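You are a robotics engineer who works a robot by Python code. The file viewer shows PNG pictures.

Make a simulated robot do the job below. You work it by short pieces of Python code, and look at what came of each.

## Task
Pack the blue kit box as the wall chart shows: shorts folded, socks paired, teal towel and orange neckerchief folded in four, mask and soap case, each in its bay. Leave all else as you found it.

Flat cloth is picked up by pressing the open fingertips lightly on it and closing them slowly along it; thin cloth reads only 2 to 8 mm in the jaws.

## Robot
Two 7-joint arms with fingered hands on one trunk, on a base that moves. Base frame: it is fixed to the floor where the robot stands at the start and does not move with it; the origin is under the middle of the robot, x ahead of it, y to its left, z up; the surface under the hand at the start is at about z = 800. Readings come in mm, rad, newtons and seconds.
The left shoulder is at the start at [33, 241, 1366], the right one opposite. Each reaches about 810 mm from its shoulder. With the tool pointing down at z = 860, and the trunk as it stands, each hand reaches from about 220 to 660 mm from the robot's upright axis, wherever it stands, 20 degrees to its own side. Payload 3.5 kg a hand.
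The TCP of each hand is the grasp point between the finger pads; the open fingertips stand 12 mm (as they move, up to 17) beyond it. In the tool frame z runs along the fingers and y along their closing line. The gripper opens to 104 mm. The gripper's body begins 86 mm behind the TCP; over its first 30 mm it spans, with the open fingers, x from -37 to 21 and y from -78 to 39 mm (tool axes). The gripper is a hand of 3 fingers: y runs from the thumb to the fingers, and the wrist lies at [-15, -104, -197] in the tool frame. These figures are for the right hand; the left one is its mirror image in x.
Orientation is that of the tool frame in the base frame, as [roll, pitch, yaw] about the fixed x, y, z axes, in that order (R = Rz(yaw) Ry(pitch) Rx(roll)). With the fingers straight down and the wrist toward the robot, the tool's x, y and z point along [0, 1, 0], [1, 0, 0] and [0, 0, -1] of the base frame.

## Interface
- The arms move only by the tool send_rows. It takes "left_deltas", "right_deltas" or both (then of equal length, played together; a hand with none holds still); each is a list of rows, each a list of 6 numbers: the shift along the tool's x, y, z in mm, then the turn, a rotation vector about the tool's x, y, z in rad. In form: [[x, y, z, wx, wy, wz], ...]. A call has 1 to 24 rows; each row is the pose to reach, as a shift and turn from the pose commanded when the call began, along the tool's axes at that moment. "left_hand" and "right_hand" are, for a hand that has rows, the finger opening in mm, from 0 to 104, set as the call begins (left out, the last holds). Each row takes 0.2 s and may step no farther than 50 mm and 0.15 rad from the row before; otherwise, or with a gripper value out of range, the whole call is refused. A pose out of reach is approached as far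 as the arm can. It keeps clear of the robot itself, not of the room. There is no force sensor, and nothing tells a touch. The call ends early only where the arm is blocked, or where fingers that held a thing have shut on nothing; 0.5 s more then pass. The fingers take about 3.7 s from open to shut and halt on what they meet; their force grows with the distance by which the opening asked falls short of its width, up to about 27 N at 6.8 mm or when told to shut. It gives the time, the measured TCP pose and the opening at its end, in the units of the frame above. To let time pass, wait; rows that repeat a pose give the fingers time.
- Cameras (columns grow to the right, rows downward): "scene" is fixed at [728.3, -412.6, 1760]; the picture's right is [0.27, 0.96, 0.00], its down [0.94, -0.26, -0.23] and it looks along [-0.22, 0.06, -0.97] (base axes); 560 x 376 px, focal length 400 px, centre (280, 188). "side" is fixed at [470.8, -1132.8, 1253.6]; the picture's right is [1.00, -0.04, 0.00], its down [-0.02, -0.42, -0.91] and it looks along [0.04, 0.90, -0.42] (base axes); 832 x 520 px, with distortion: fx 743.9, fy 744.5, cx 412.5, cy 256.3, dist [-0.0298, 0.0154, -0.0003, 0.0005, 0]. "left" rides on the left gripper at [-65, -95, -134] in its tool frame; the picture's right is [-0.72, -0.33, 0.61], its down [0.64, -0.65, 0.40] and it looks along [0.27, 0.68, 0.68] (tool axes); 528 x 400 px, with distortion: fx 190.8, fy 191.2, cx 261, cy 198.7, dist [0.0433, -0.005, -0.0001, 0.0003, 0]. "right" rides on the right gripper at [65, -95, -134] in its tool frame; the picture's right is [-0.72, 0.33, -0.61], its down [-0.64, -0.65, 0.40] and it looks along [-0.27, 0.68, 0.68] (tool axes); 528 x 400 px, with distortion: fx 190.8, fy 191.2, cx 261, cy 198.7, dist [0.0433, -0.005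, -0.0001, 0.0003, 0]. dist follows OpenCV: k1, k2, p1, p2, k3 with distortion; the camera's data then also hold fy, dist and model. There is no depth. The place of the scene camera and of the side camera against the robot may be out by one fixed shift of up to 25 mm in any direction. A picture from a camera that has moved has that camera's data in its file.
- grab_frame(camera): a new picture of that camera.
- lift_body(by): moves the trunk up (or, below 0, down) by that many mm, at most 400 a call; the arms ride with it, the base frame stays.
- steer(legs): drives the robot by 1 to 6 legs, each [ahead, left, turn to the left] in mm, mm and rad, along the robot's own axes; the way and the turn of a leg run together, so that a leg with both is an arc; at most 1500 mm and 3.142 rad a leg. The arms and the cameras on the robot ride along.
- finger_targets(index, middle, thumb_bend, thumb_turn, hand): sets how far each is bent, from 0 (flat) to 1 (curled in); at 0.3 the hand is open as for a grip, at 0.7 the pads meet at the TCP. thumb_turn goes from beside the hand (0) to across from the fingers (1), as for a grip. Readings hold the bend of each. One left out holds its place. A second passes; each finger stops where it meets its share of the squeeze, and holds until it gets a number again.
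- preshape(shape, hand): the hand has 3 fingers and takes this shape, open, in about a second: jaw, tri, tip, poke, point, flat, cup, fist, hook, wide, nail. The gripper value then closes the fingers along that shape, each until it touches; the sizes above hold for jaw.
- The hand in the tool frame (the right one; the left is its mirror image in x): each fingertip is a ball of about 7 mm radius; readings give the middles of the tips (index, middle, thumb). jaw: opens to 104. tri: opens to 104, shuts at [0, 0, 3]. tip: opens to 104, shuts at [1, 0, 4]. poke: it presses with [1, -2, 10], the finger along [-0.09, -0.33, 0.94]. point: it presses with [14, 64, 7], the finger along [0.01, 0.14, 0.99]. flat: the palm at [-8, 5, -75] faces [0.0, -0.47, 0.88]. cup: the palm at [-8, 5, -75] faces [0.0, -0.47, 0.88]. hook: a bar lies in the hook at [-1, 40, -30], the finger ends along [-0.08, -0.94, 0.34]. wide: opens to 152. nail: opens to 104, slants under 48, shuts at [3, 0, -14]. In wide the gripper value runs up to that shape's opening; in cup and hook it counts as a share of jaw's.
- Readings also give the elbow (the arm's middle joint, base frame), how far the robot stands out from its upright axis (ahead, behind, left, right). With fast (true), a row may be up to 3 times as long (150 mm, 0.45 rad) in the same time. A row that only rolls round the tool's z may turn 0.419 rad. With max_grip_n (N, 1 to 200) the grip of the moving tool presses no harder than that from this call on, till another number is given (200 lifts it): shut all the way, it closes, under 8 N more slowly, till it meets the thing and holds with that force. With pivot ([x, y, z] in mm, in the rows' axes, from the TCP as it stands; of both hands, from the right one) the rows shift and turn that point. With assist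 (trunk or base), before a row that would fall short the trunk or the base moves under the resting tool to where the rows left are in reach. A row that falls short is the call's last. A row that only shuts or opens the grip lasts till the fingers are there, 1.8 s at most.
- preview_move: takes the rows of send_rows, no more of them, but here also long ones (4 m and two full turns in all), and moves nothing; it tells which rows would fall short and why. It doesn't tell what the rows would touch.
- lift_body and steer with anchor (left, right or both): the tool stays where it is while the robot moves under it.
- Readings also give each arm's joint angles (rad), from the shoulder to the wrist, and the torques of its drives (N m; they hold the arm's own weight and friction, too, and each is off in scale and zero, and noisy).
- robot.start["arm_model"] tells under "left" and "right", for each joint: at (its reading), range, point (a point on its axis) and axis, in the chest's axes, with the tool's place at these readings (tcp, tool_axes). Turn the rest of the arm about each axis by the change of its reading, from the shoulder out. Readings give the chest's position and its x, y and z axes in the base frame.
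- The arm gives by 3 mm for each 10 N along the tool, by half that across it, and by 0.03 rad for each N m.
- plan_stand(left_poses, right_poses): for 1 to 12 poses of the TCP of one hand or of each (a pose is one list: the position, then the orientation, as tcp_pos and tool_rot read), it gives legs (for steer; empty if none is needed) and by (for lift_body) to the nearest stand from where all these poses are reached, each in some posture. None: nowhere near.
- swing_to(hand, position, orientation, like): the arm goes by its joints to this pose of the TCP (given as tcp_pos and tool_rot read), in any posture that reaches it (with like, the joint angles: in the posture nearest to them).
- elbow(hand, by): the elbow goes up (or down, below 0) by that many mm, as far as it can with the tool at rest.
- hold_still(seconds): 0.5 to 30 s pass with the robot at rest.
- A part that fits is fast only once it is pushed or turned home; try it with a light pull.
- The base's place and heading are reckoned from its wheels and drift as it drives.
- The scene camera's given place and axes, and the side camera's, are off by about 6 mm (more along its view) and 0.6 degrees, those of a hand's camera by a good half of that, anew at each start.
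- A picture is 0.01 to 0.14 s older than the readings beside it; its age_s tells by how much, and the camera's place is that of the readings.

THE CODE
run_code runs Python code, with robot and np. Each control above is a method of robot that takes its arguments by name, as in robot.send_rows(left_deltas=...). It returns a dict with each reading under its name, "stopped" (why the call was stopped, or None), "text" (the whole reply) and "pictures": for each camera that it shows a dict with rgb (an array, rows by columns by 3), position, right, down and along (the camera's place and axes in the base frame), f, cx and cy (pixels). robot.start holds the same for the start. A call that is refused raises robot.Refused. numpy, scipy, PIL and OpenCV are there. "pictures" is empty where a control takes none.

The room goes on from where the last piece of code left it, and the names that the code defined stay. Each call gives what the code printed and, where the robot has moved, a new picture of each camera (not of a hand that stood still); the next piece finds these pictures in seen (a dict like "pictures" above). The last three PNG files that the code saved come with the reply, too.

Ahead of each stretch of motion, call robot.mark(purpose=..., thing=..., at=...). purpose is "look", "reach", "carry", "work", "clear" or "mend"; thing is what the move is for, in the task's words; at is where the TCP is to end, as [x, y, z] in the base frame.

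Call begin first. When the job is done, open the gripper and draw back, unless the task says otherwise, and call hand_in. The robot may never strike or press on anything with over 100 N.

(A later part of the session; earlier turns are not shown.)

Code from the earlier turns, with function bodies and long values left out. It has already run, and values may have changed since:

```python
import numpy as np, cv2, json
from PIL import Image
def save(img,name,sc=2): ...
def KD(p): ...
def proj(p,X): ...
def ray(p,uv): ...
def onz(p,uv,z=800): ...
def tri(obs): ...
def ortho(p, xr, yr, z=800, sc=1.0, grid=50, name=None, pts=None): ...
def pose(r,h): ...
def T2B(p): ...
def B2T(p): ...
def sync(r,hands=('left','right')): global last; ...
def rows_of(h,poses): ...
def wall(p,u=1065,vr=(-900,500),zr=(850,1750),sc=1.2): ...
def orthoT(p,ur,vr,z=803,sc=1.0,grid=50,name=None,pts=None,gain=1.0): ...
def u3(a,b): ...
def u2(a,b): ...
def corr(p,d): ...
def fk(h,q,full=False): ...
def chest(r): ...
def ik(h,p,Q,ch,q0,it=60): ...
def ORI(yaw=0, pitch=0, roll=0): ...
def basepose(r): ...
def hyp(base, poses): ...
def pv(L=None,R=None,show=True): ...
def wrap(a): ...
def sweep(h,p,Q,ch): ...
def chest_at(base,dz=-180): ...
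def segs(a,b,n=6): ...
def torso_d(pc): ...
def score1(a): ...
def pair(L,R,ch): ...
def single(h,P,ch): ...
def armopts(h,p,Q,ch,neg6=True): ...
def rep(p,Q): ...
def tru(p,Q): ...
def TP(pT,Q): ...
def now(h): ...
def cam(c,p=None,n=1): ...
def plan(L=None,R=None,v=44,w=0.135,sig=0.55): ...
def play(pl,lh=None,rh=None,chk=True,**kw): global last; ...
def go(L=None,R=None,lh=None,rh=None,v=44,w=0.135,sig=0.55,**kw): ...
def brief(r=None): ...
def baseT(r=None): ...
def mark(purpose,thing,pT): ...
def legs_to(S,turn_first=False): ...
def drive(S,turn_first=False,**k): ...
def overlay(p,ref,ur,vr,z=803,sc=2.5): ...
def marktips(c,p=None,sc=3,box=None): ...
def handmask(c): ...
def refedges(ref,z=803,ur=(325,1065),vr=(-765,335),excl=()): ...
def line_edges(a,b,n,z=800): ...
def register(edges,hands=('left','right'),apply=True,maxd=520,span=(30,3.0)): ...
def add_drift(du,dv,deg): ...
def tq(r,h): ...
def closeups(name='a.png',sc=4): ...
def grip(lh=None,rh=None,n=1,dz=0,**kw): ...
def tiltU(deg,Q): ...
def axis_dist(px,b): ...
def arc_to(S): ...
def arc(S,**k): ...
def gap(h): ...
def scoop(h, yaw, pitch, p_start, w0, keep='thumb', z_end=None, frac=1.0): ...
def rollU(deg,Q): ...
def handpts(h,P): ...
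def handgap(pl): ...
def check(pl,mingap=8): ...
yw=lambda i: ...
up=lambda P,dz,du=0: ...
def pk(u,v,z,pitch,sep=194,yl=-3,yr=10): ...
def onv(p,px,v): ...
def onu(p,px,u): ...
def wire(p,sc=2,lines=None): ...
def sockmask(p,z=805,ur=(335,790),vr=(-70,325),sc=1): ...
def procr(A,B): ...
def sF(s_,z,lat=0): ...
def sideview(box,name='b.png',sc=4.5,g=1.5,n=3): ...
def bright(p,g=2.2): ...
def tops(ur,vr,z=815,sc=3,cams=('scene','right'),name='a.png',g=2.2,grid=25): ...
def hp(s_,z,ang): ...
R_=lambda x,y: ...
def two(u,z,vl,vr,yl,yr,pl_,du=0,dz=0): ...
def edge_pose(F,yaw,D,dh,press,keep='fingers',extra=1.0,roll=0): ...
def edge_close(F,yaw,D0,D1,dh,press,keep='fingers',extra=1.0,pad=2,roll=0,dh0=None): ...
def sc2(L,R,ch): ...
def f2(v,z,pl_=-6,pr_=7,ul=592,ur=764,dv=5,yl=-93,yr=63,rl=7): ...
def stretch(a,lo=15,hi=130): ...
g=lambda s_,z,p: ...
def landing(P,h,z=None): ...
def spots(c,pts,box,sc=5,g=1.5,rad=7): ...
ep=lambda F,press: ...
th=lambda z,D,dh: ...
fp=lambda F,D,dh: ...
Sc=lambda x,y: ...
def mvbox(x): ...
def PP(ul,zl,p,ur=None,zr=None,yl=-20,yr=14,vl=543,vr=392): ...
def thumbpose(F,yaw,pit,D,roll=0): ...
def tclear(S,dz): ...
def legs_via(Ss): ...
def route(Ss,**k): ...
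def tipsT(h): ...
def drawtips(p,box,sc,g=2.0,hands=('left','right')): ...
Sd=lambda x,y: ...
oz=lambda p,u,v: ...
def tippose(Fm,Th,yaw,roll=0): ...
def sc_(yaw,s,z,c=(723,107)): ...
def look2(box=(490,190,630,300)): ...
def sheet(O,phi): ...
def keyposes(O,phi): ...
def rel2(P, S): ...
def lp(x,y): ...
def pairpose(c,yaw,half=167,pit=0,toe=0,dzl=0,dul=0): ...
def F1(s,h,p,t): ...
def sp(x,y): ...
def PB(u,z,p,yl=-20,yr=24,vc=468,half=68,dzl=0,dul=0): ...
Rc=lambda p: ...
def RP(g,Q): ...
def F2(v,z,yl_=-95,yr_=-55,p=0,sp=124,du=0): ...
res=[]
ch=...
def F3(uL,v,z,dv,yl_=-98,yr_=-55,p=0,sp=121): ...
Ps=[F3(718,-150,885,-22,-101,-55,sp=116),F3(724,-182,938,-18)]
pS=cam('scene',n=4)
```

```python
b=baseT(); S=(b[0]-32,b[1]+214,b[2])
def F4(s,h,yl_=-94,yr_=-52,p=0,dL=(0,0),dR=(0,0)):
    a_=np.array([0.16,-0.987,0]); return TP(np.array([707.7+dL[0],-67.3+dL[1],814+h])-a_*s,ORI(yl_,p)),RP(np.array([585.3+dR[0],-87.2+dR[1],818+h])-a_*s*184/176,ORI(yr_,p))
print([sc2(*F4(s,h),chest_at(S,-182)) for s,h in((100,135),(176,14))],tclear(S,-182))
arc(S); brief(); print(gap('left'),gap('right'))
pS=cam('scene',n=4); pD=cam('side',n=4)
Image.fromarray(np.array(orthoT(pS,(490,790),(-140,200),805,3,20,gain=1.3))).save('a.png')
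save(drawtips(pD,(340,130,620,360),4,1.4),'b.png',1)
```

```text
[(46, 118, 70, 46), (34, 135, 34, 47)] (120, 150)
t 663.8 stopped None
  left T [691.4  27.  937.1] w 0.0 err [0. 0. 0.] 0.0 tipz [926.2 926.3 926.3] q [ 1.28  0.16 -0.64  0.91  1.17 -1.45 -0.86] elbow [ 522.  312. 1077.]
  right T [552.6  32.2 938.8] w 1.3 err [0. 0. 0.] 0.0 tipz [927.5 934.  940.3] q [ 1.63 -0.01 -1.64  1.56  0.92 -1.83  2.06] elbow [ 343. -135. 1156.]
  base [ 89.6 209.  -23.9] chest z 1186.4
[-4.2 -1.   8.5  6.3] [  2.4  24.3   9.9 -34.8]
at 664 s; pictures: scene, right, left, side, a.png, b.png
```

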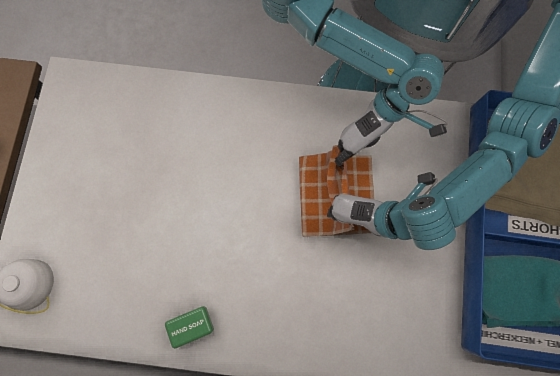

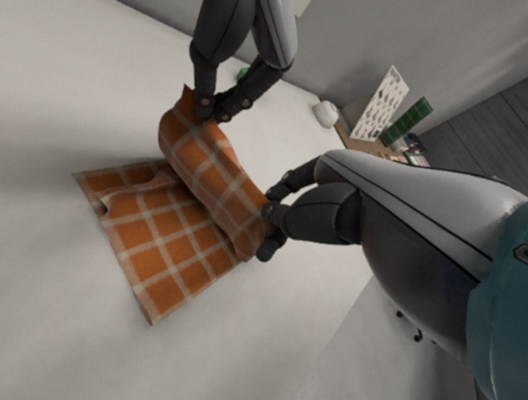

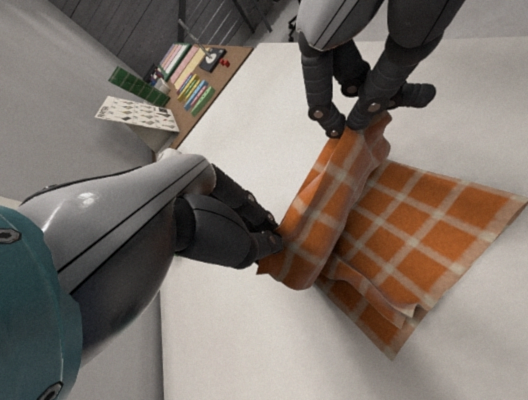

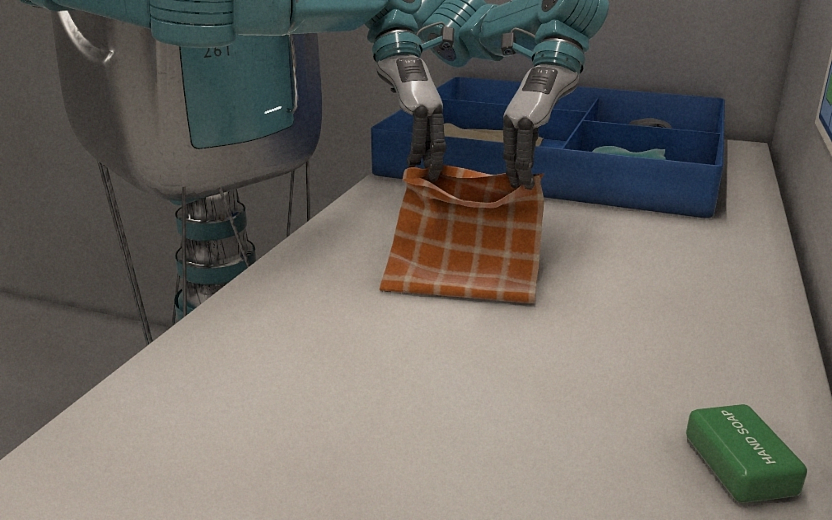

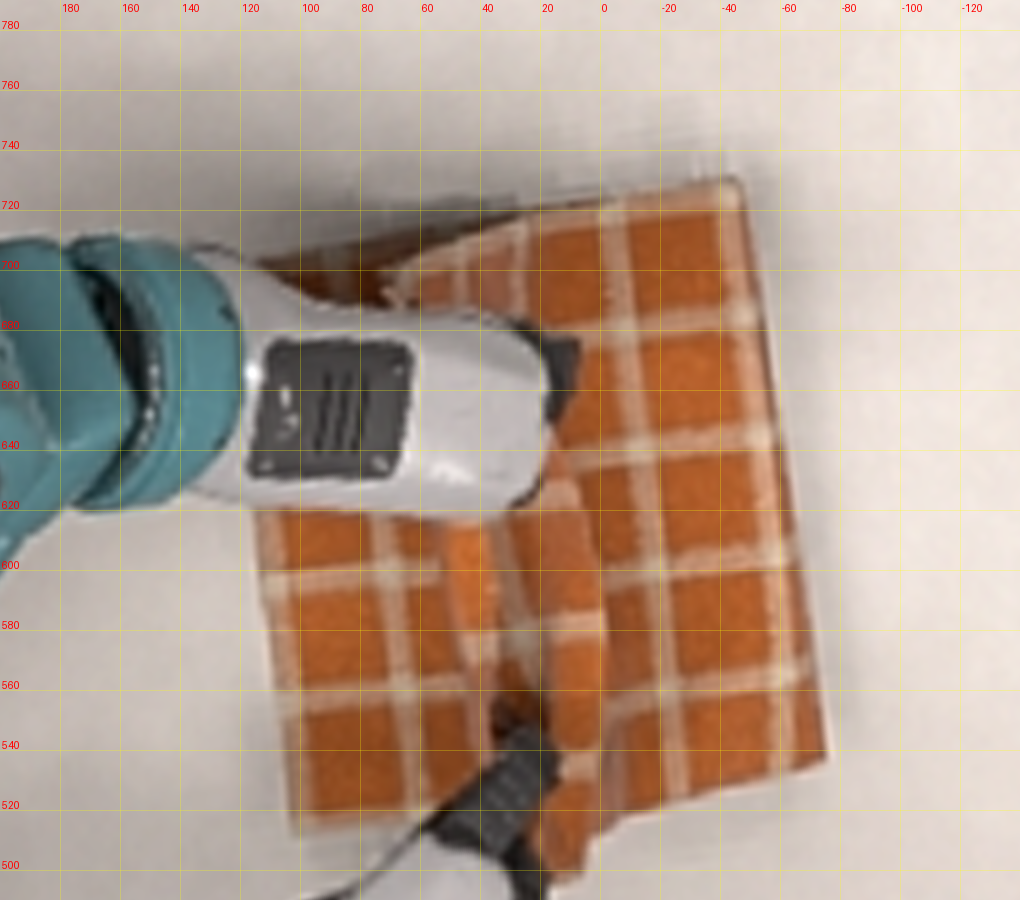

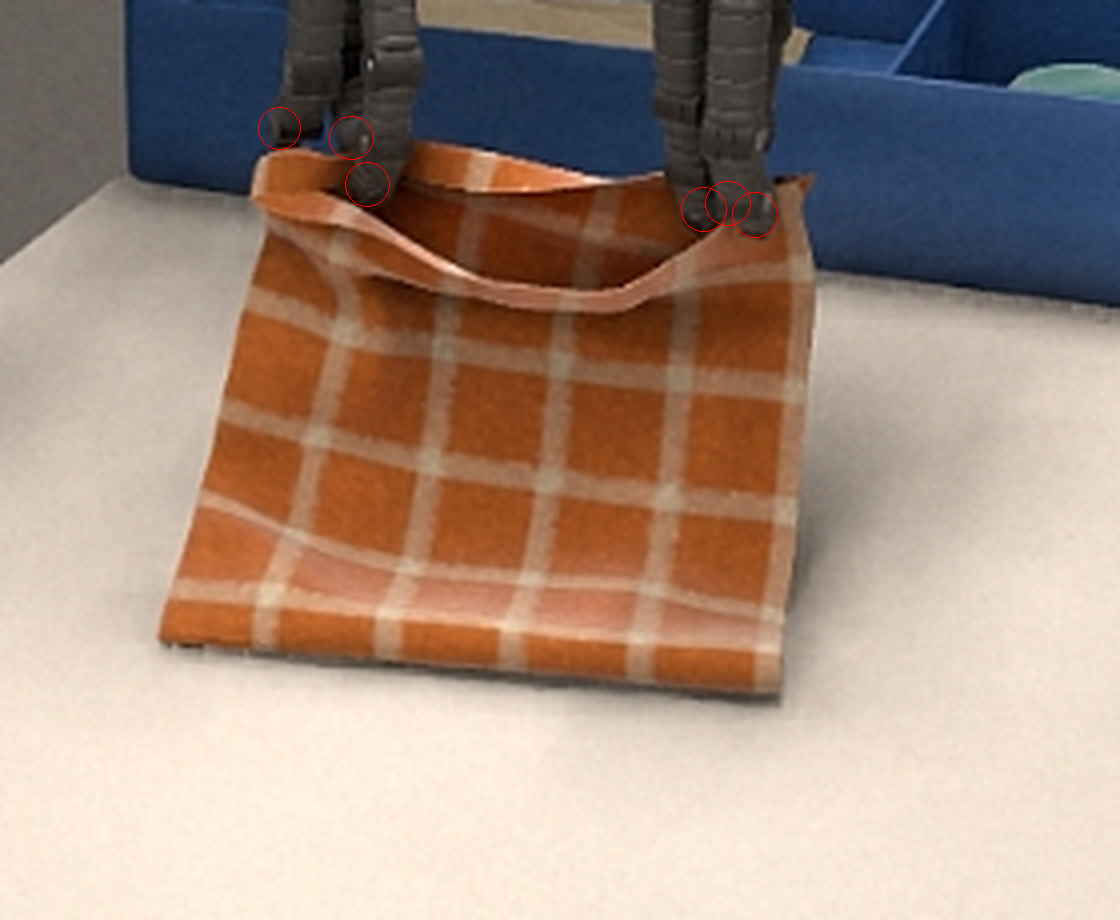

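```python
a_=np.array([0.155,-0.988,0]); b_=np.array([-0.988,-0.155,0]); O2=np.array([701,129,0.])
def F4(s,h,yl_=-94,yr_=-54,p=0,dR=5):
    return TP(O2+a_*(196-s)+b_*30+[0,0,810+h],ORI(yl_,p)),RP(O2+a_*(196-s-dR)+b_*151+[0,0,811+h],ORI(yr_,p))
Ps=[F4(60,152),F4(32,158),F4(62,142),F4(102,101)]
pl=plan([p[0] for p in Ps],[p[1] for p in Ps],v=16); print(check(pl))
play(pl); brief(); print(gap('left'),gap('right'))
pS=cam('scene',n=4); pD=cam('side',n=4)
Image.fromarray(np.array(orthoT(pS,(490,790),(-140,200),805,3,20,gain=1.3))).save('a.png')
save(drawtips(pD,(340,130,620,360),4,1.4),'b.png',1)
```

```text
True
t 667.3 stopped None
  left T [684.3  31.2 911.4] w 0.0 err [-1.6 -0.3  0.4] 0.003 tipz [900.5 900.7 900.6] q [ 1.18  0.2  -0.64  1.03  1.12 -1.39 -0.77] elbow [ 513.  328. 1051.]
  right T [545.7  38.4 910.2] w 1.3 err [ 1.1 -0.2  0.7] 0.002 tipz [898.9 905.4 911.7] q [ 1.57 -0.01 -1.67  1.57  0.87 -1.81  2.09] elbow [ 341. -132. 1139.]
  base [ 89.6 209.5 -23.9] chest z 1187.0
[-4.2 -1.   8.5  6.3] [  2.4  24.3   9.9 -34.8]
at 667 s; pictures: scene, right, left, side, a.png, b.png
```

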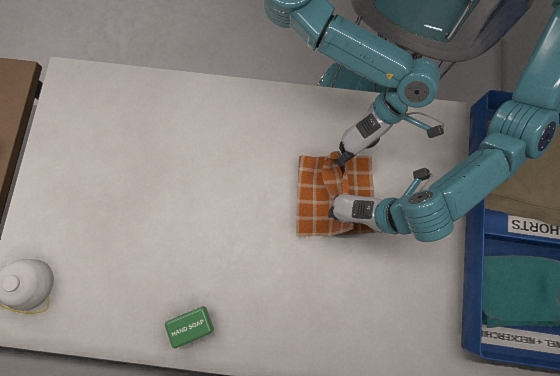

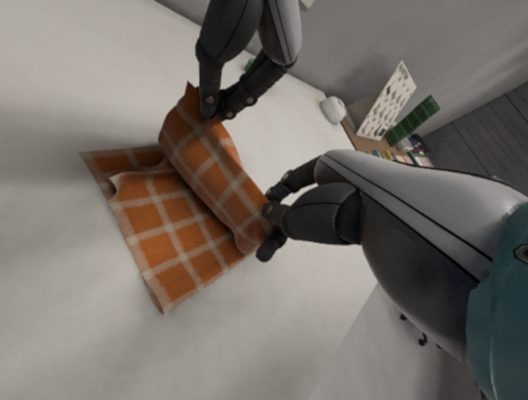

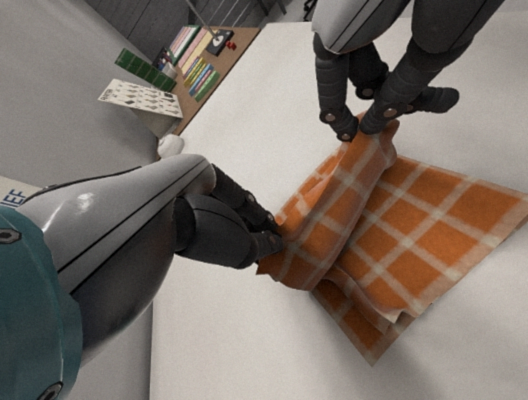

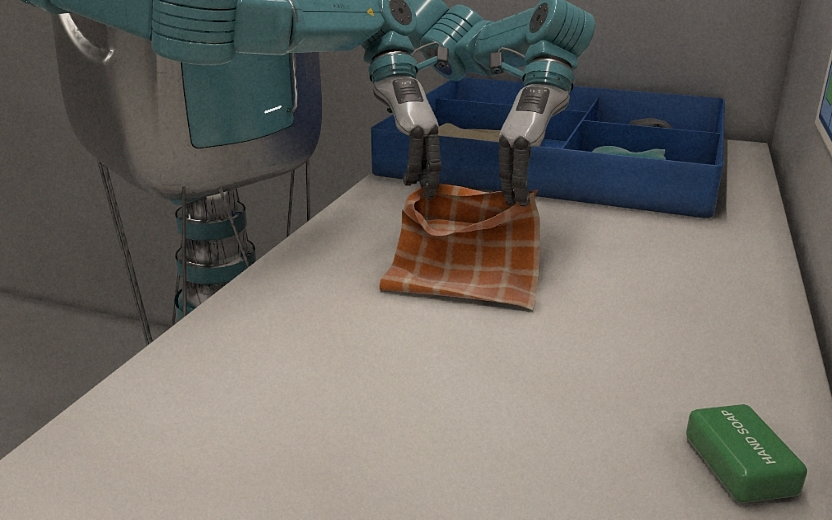

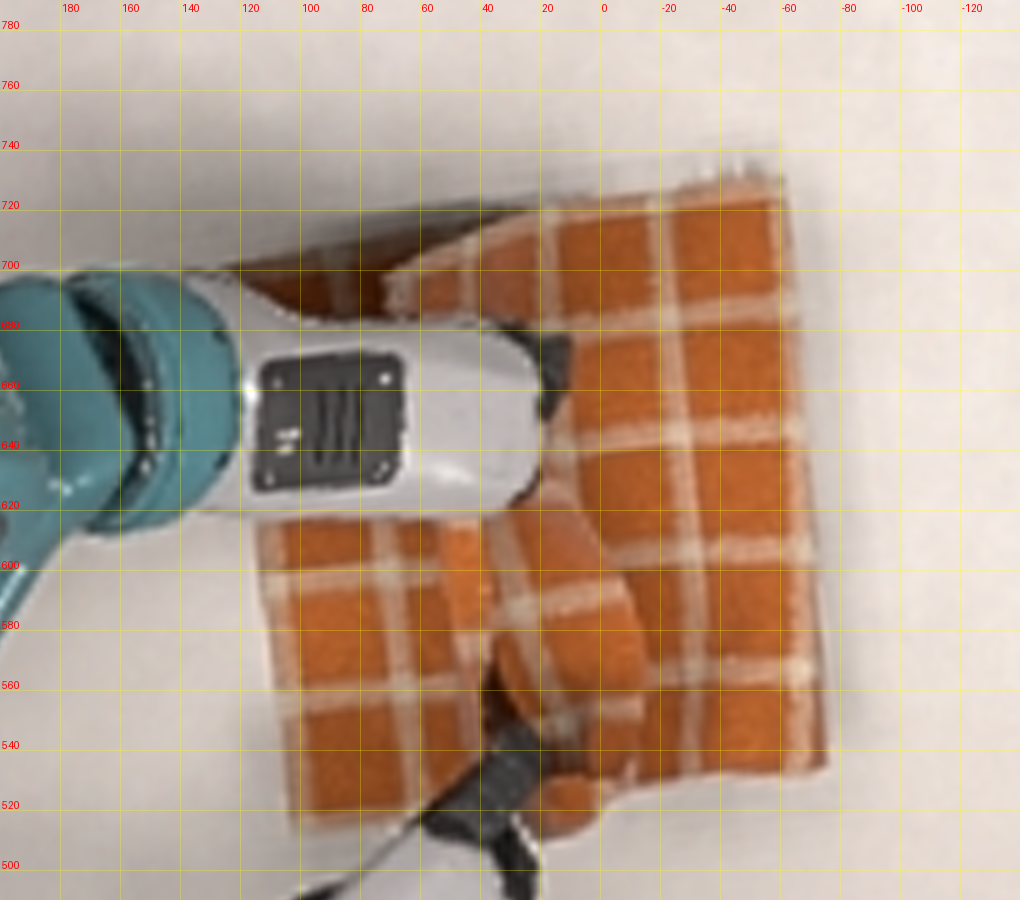

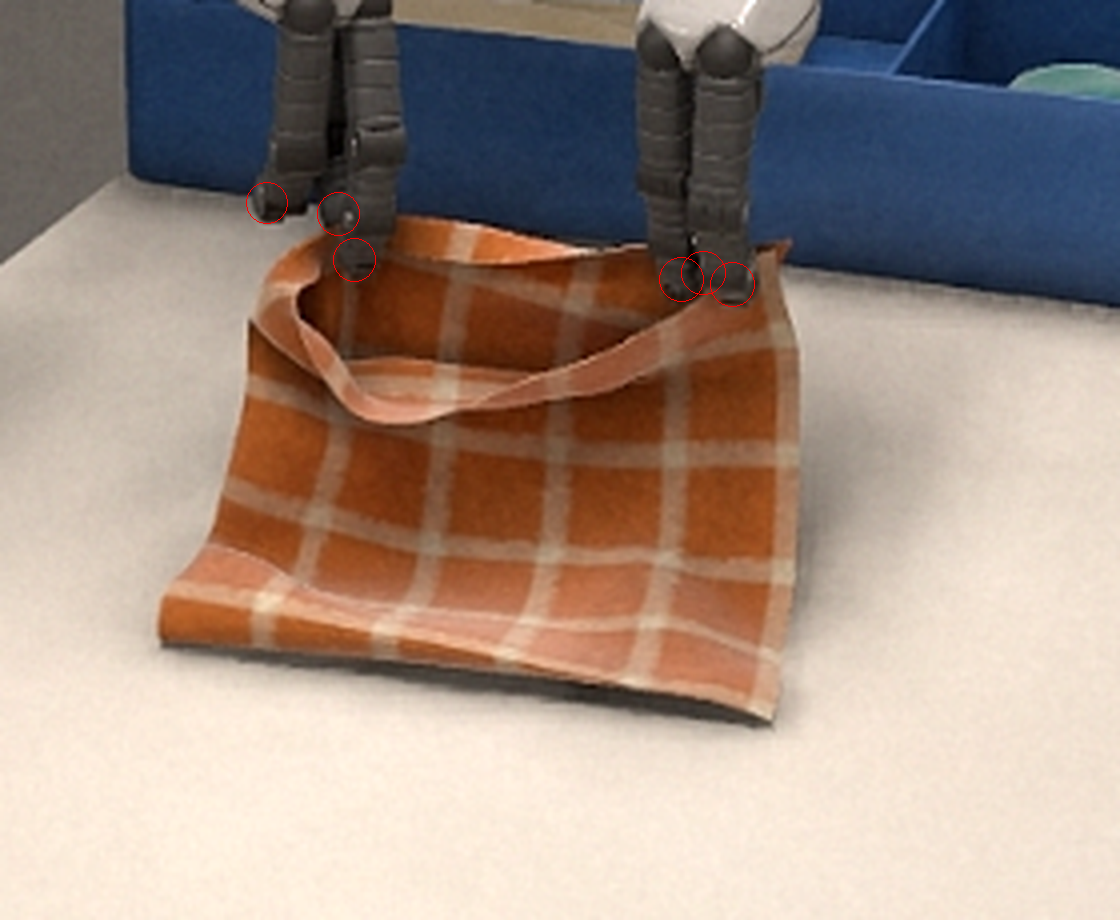

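```python
Ps=[F4(140,66,dR=14),F4(166,36,dR=17),F4(173,25,dR=18)]
pl=plan([p[0] for p in Ps],[p[1] for p in Ps],v=[16,12,8]); print(check(pl))
play(pl); brief(); print(gap('left'),gap('right'))
pS=cam('scene',n=4); pD=cam('side',n=4)
Image.fromarray(np.array(orthoT(pS,(490,790),(-140,200),805,3,20,gain=1.3))).save('a.png')
save(drawtips(pD,(360,190,580,330),5.5,1.4),'b.png',1)
pL=cam('left',n=3); pR=cam('right',n=3)
save(np.hstack([np.clip(pL['rgb'][70:320,230:430]*1.3,0,255).astype(np.uint8),np.clip(pR['rgb'][50:300,120:320]*1.3,0,255).astype(np.uint8)]),'c.png',3.5)
```

```text
True
t 670.0 stopped None
  left T [673.  101.  835.2] w 0.0 err [-1.9 -0.6  0.2] 0.004 tipz [824.3 824.5 824.4] q [ 0.94  0.36 -0.6   1.22  1.15 -1.33 -0.85] elbow [ 491.  392. 1000.]
  right T [533.  121.  834.4] w 1.3 err [ 1.4 -0.6  0.9] 0.002 tipz [823.1 829.6 835.9] q [ 1.29 -0.25 -1.66  1.33  0.62 -1.83  2.09] elbow [ 334.  -52. 1064.]
  base [ 89.6 209.5 -23.9] chest z 1186.6
[-4.2 -1.   8.5  6.3] [  2.4  24.3   9.9 -34.8]
at 670 s; pictures: scene, right, left, side, a.png, b.png, c.png
```

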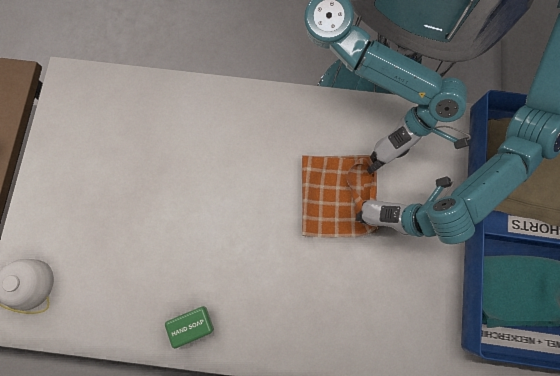

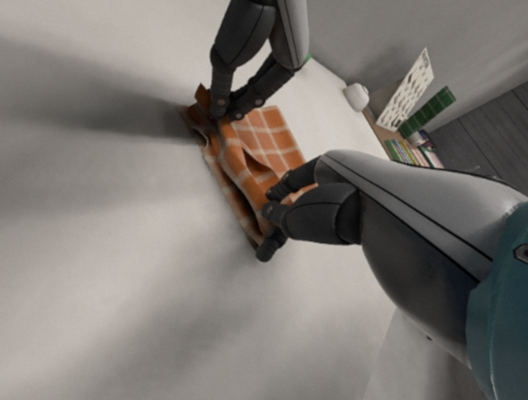

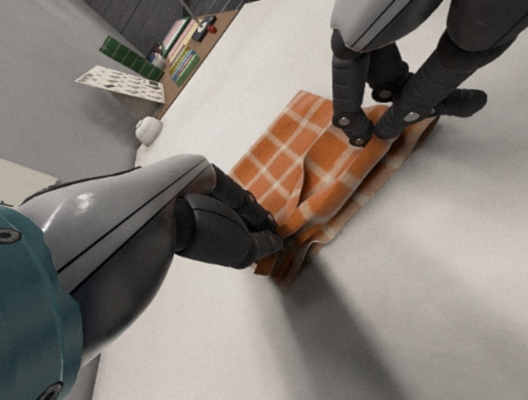

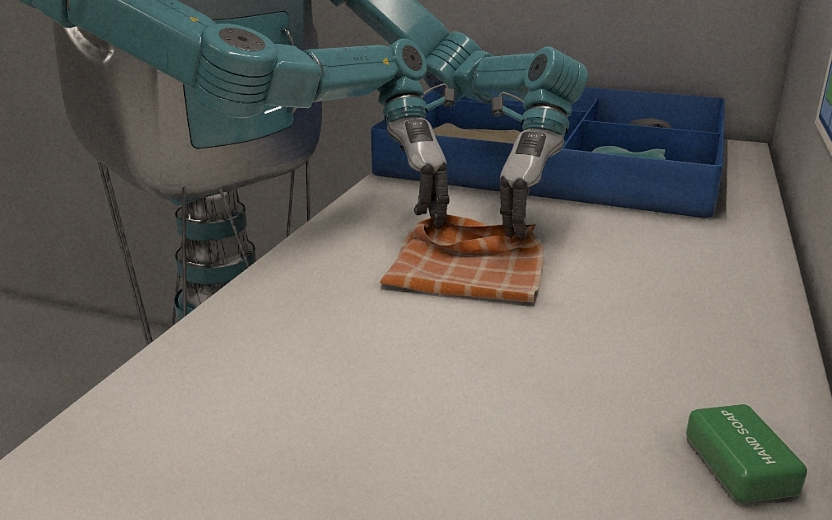

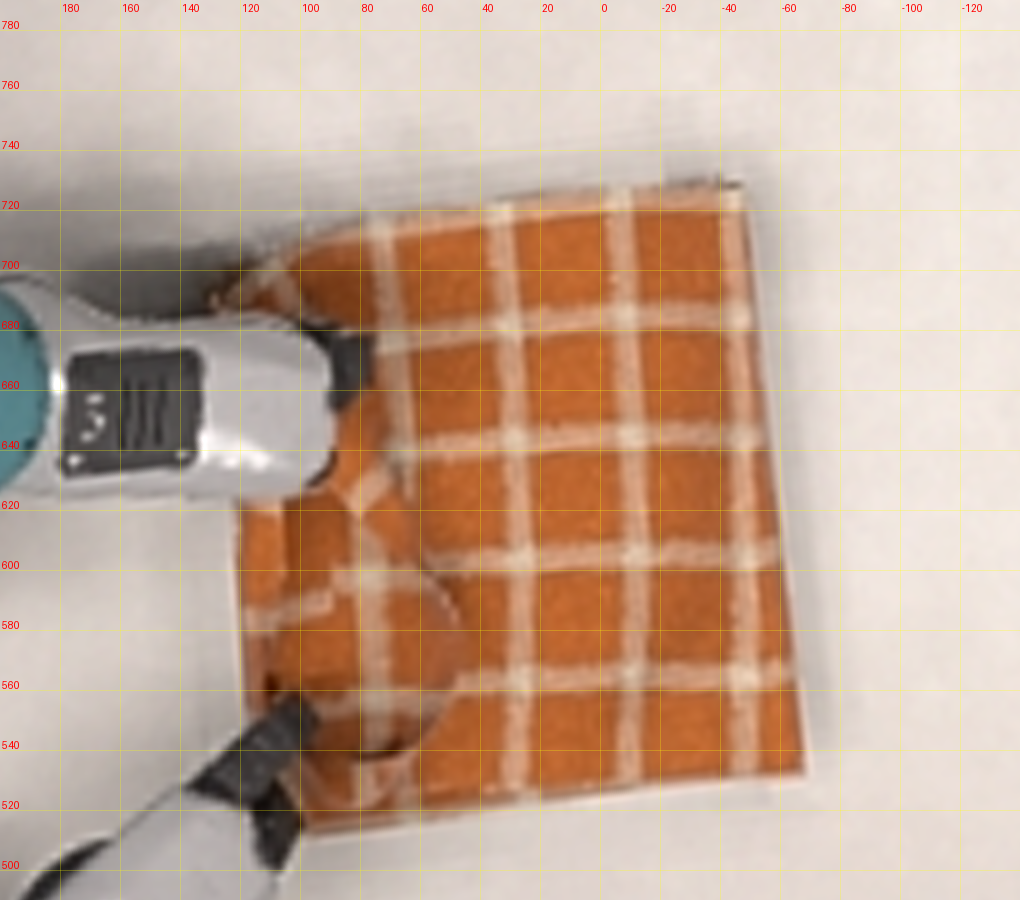

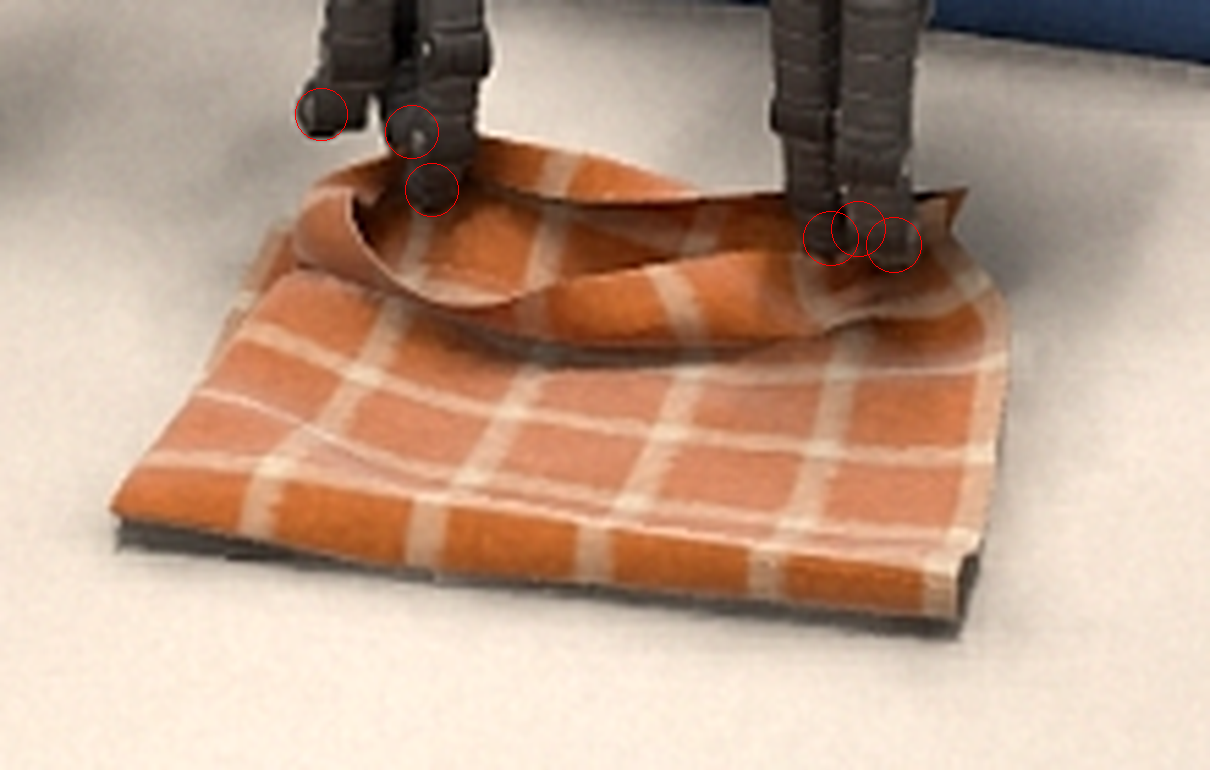

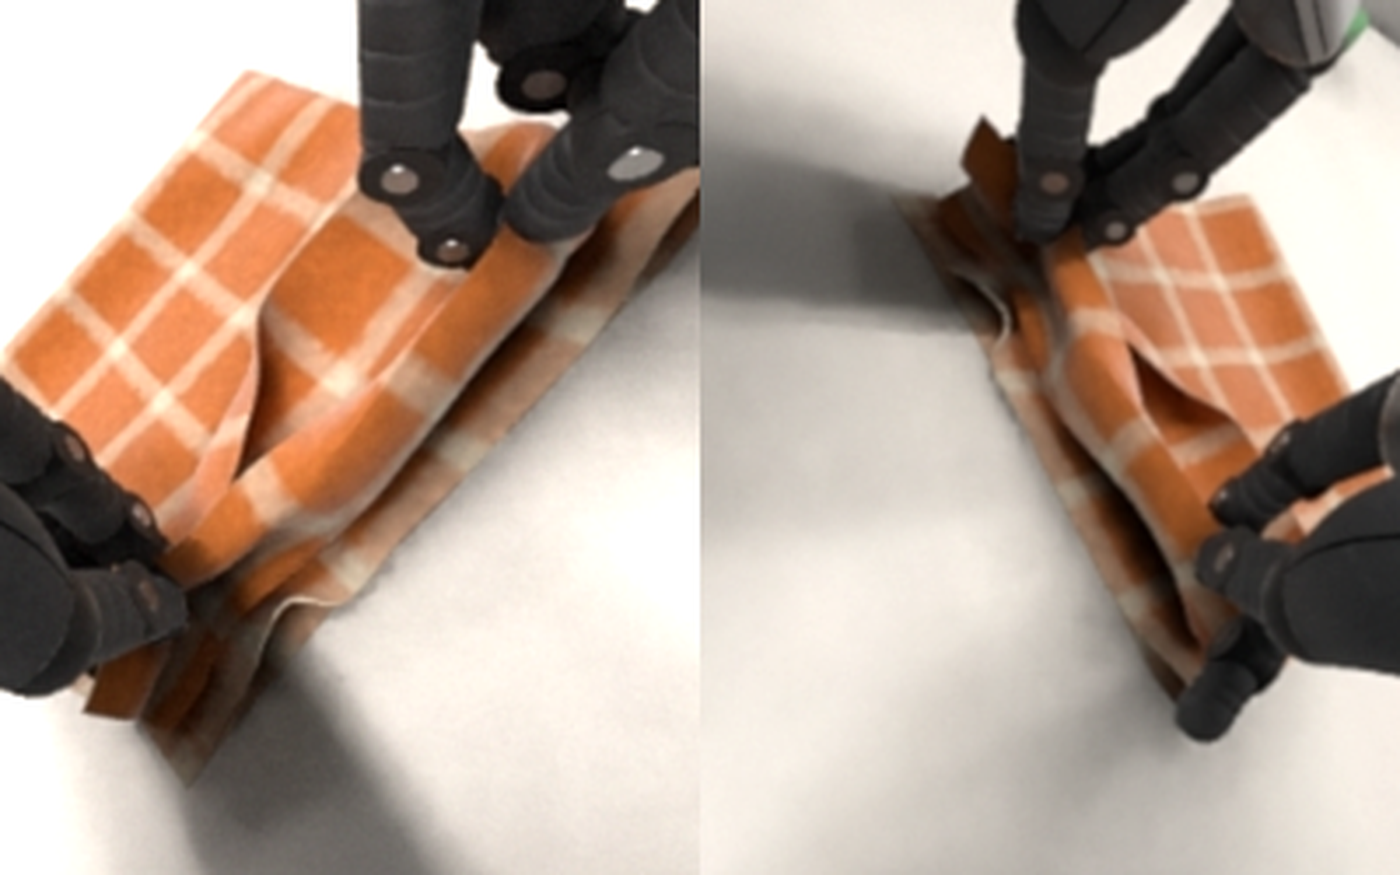

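```python
def F5(s,h,pl_,pr_,dR=18,yr_=-52): return F4(s,h,p=pl_,dR=dR)[0],F4(s,h,yr_=yr_,p=pr_,dR=dR)[1]
ch=chest_at(baseT(),-182)
for pr_ in(0,8,14): print(pr_,sc2(*F5(184,22,18,pr_),ch))
A=F5(184,22,18,6); Bq=F5(190,30,18,6); Cq=F5(186,85,12,3)
pl=plan([A[0]],[A[1]],v=8); print(check(pl))
play(pl)
mark('clear','orange neckerchief',[610,115,895])
go([Bq[0],Cq[0]],[Bq[1],Cq[1]],lh=54,rh=54,v=[2.2,14]); brief(); print(gap('left'),gap('right'))
pS=cam('scene',n=4); pD=cam('side',n=4)
Image.fromarray(np.array(orthoT(pS,(490,790),(-140,200),805,3,20,gain=1.3))).save('a.png')
sideview((360,190,580,330),'b.png',5.5,1.4)
pL=cam('left',n=3); pR=cam('right',n=3)
save(np.hstack([np.clip(pL['rgb'][100:350,230:430]*1.3,0,255).astype(np.uint8),np.clip(pR['rgb'][80:330,120:320]*1.3,0,255).astype(np.uint8)]),'c.png',3.5)
```

```text
0 (27, 97, 27, 52)
8 (17, 97, 17, 54)
14 (11, 97, 11, 55)
True
t 675.4 stopped None
  left T [673.1 114.6 895. ] w 53.4 err [ 0.1  0.1 -0. ] 0.004 tipz [891.5 891.1 877.9] q [ 0.88  0.46 -0.45  1.39  1.32 -1.33 -0.86] elbow [486. 428. 996.]
  right T [528.7 133.7 892. ] w 53.8 err [-0.3  0.1  0. ] 0.006 tipz [882.7 883.3 880.3] q [ 1.35 -0.29 -1.58  1.42  0.6  -1.99  2.05] elbow [ 342.  -44. 1083.]
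  base [ 89.6 209.5 -23.9] chest z 1186.1
[55.4 56.9 69.2 69.9] [55.3 55.8 69.  69. ]
at 675 s; pictures: scene, right, left, side, a.png, b.png, c.png
```

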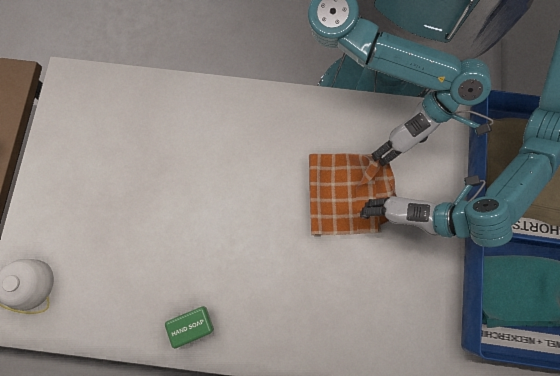

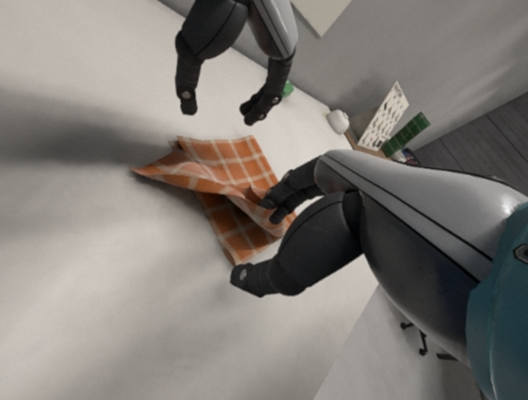

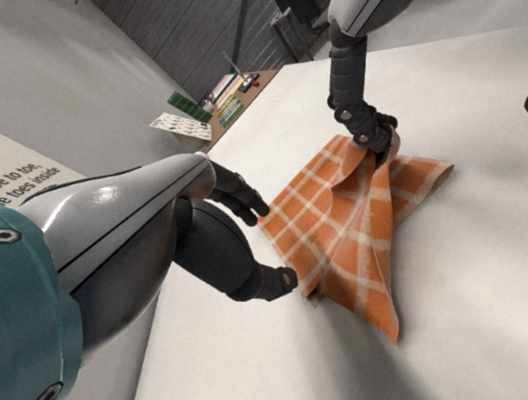

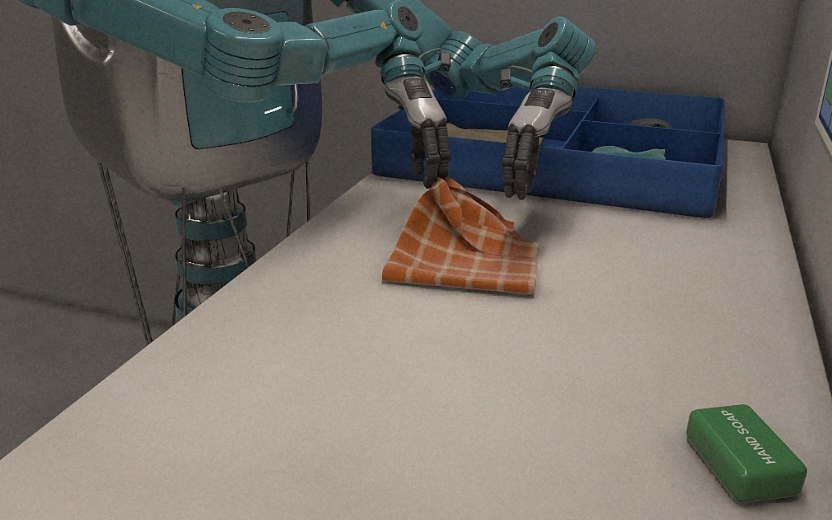

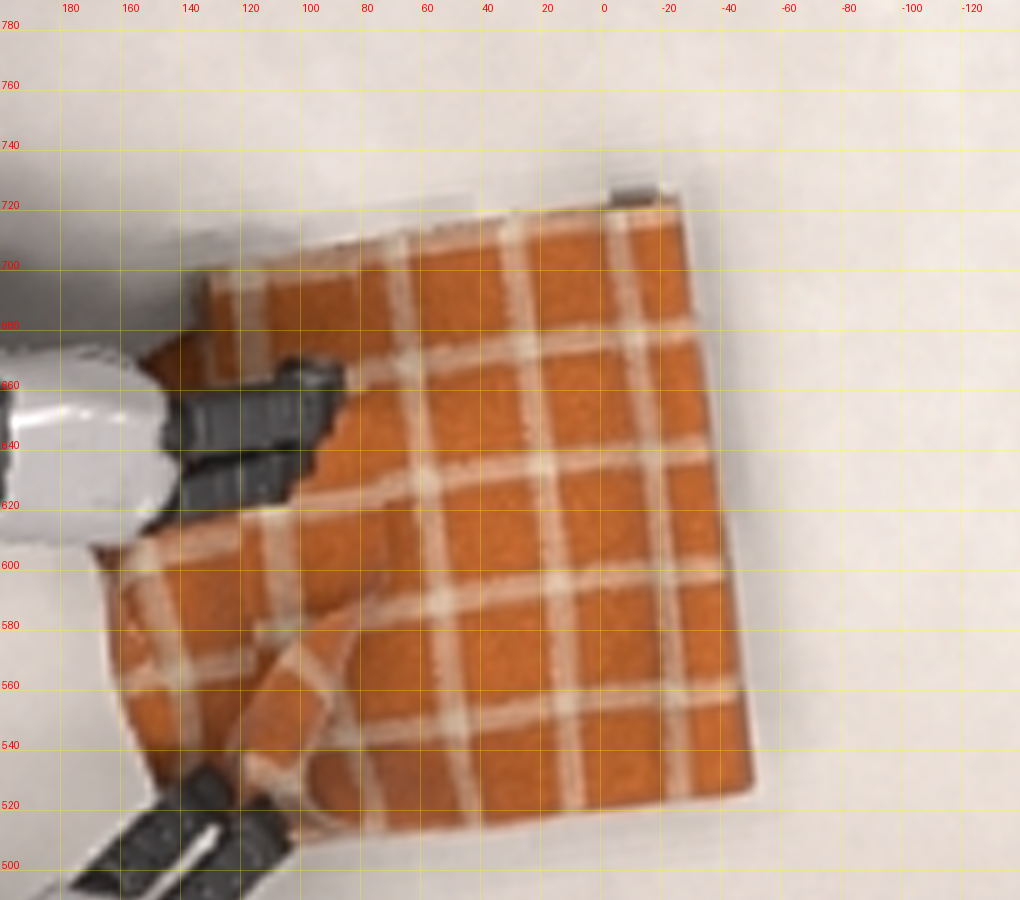

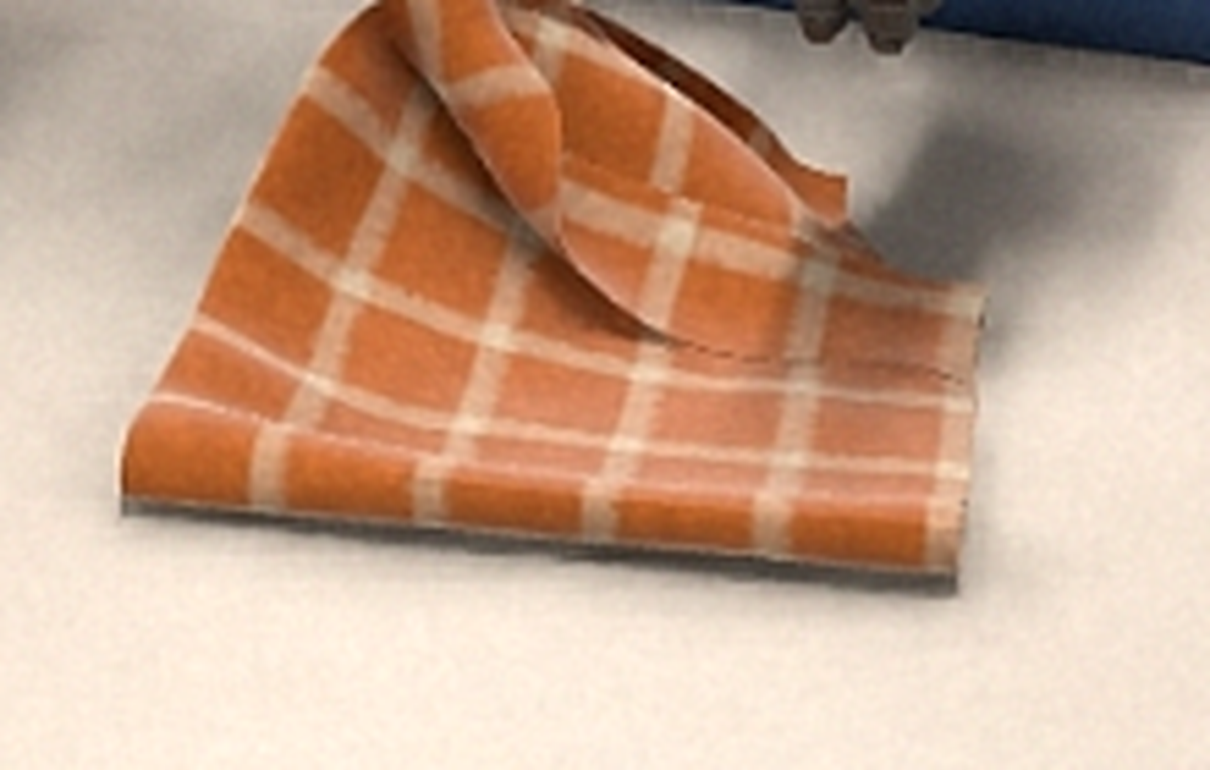

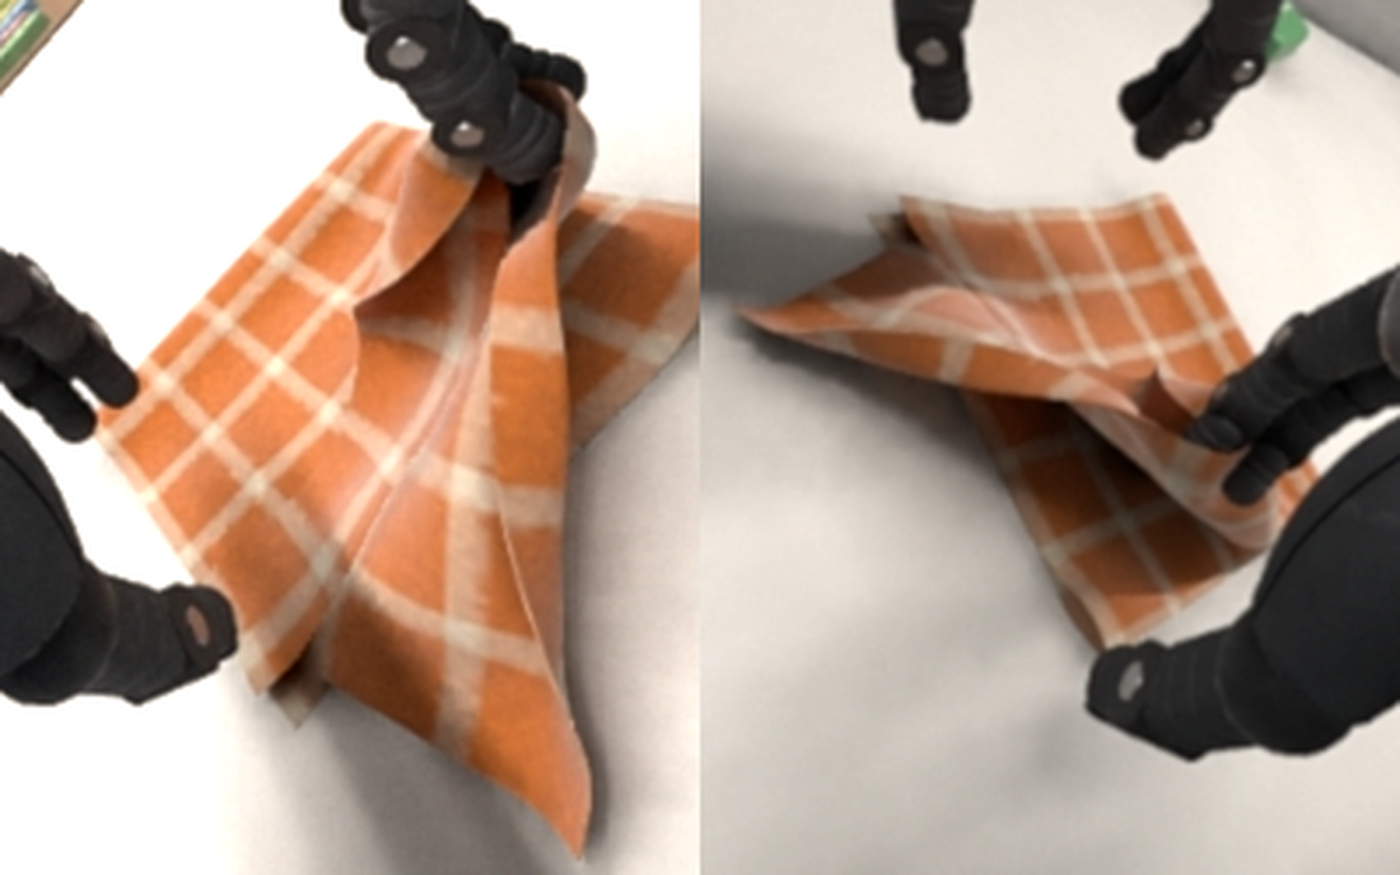

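```python
mark('mend','orange neckerchief',[515,152,852])
go(R=[TP([515,152,852],ORI(-42,3))],v=16)
r=robot.finger_targets(middle=0.68,hand='right'); last=r; print(last['right_fingertips'],last['right_bend'])
sideview((360,160,580,320),'b.png',5.5,1.4)
pL=cam('left',n=3); pR=cam('right',n=3)
save(np.hstack([np.clip(pL['rgb'][100:350,260:500]*1.3,0,255).astype(np.uint8),np.clip(pR['rgb'][80:330,100:340]*1.3,0,255).astype(np.uint8)]),'c.png',3.2)
```

```text
[[6.3, 33.7, 4.2], [-11.0, 9.8, 3.8], [-0.1, -35.3, 2.7]] [0.49, 0.67, 0.49, 1.0]
at 678 s; pictures: scene, right, side, b.png, c.png
```

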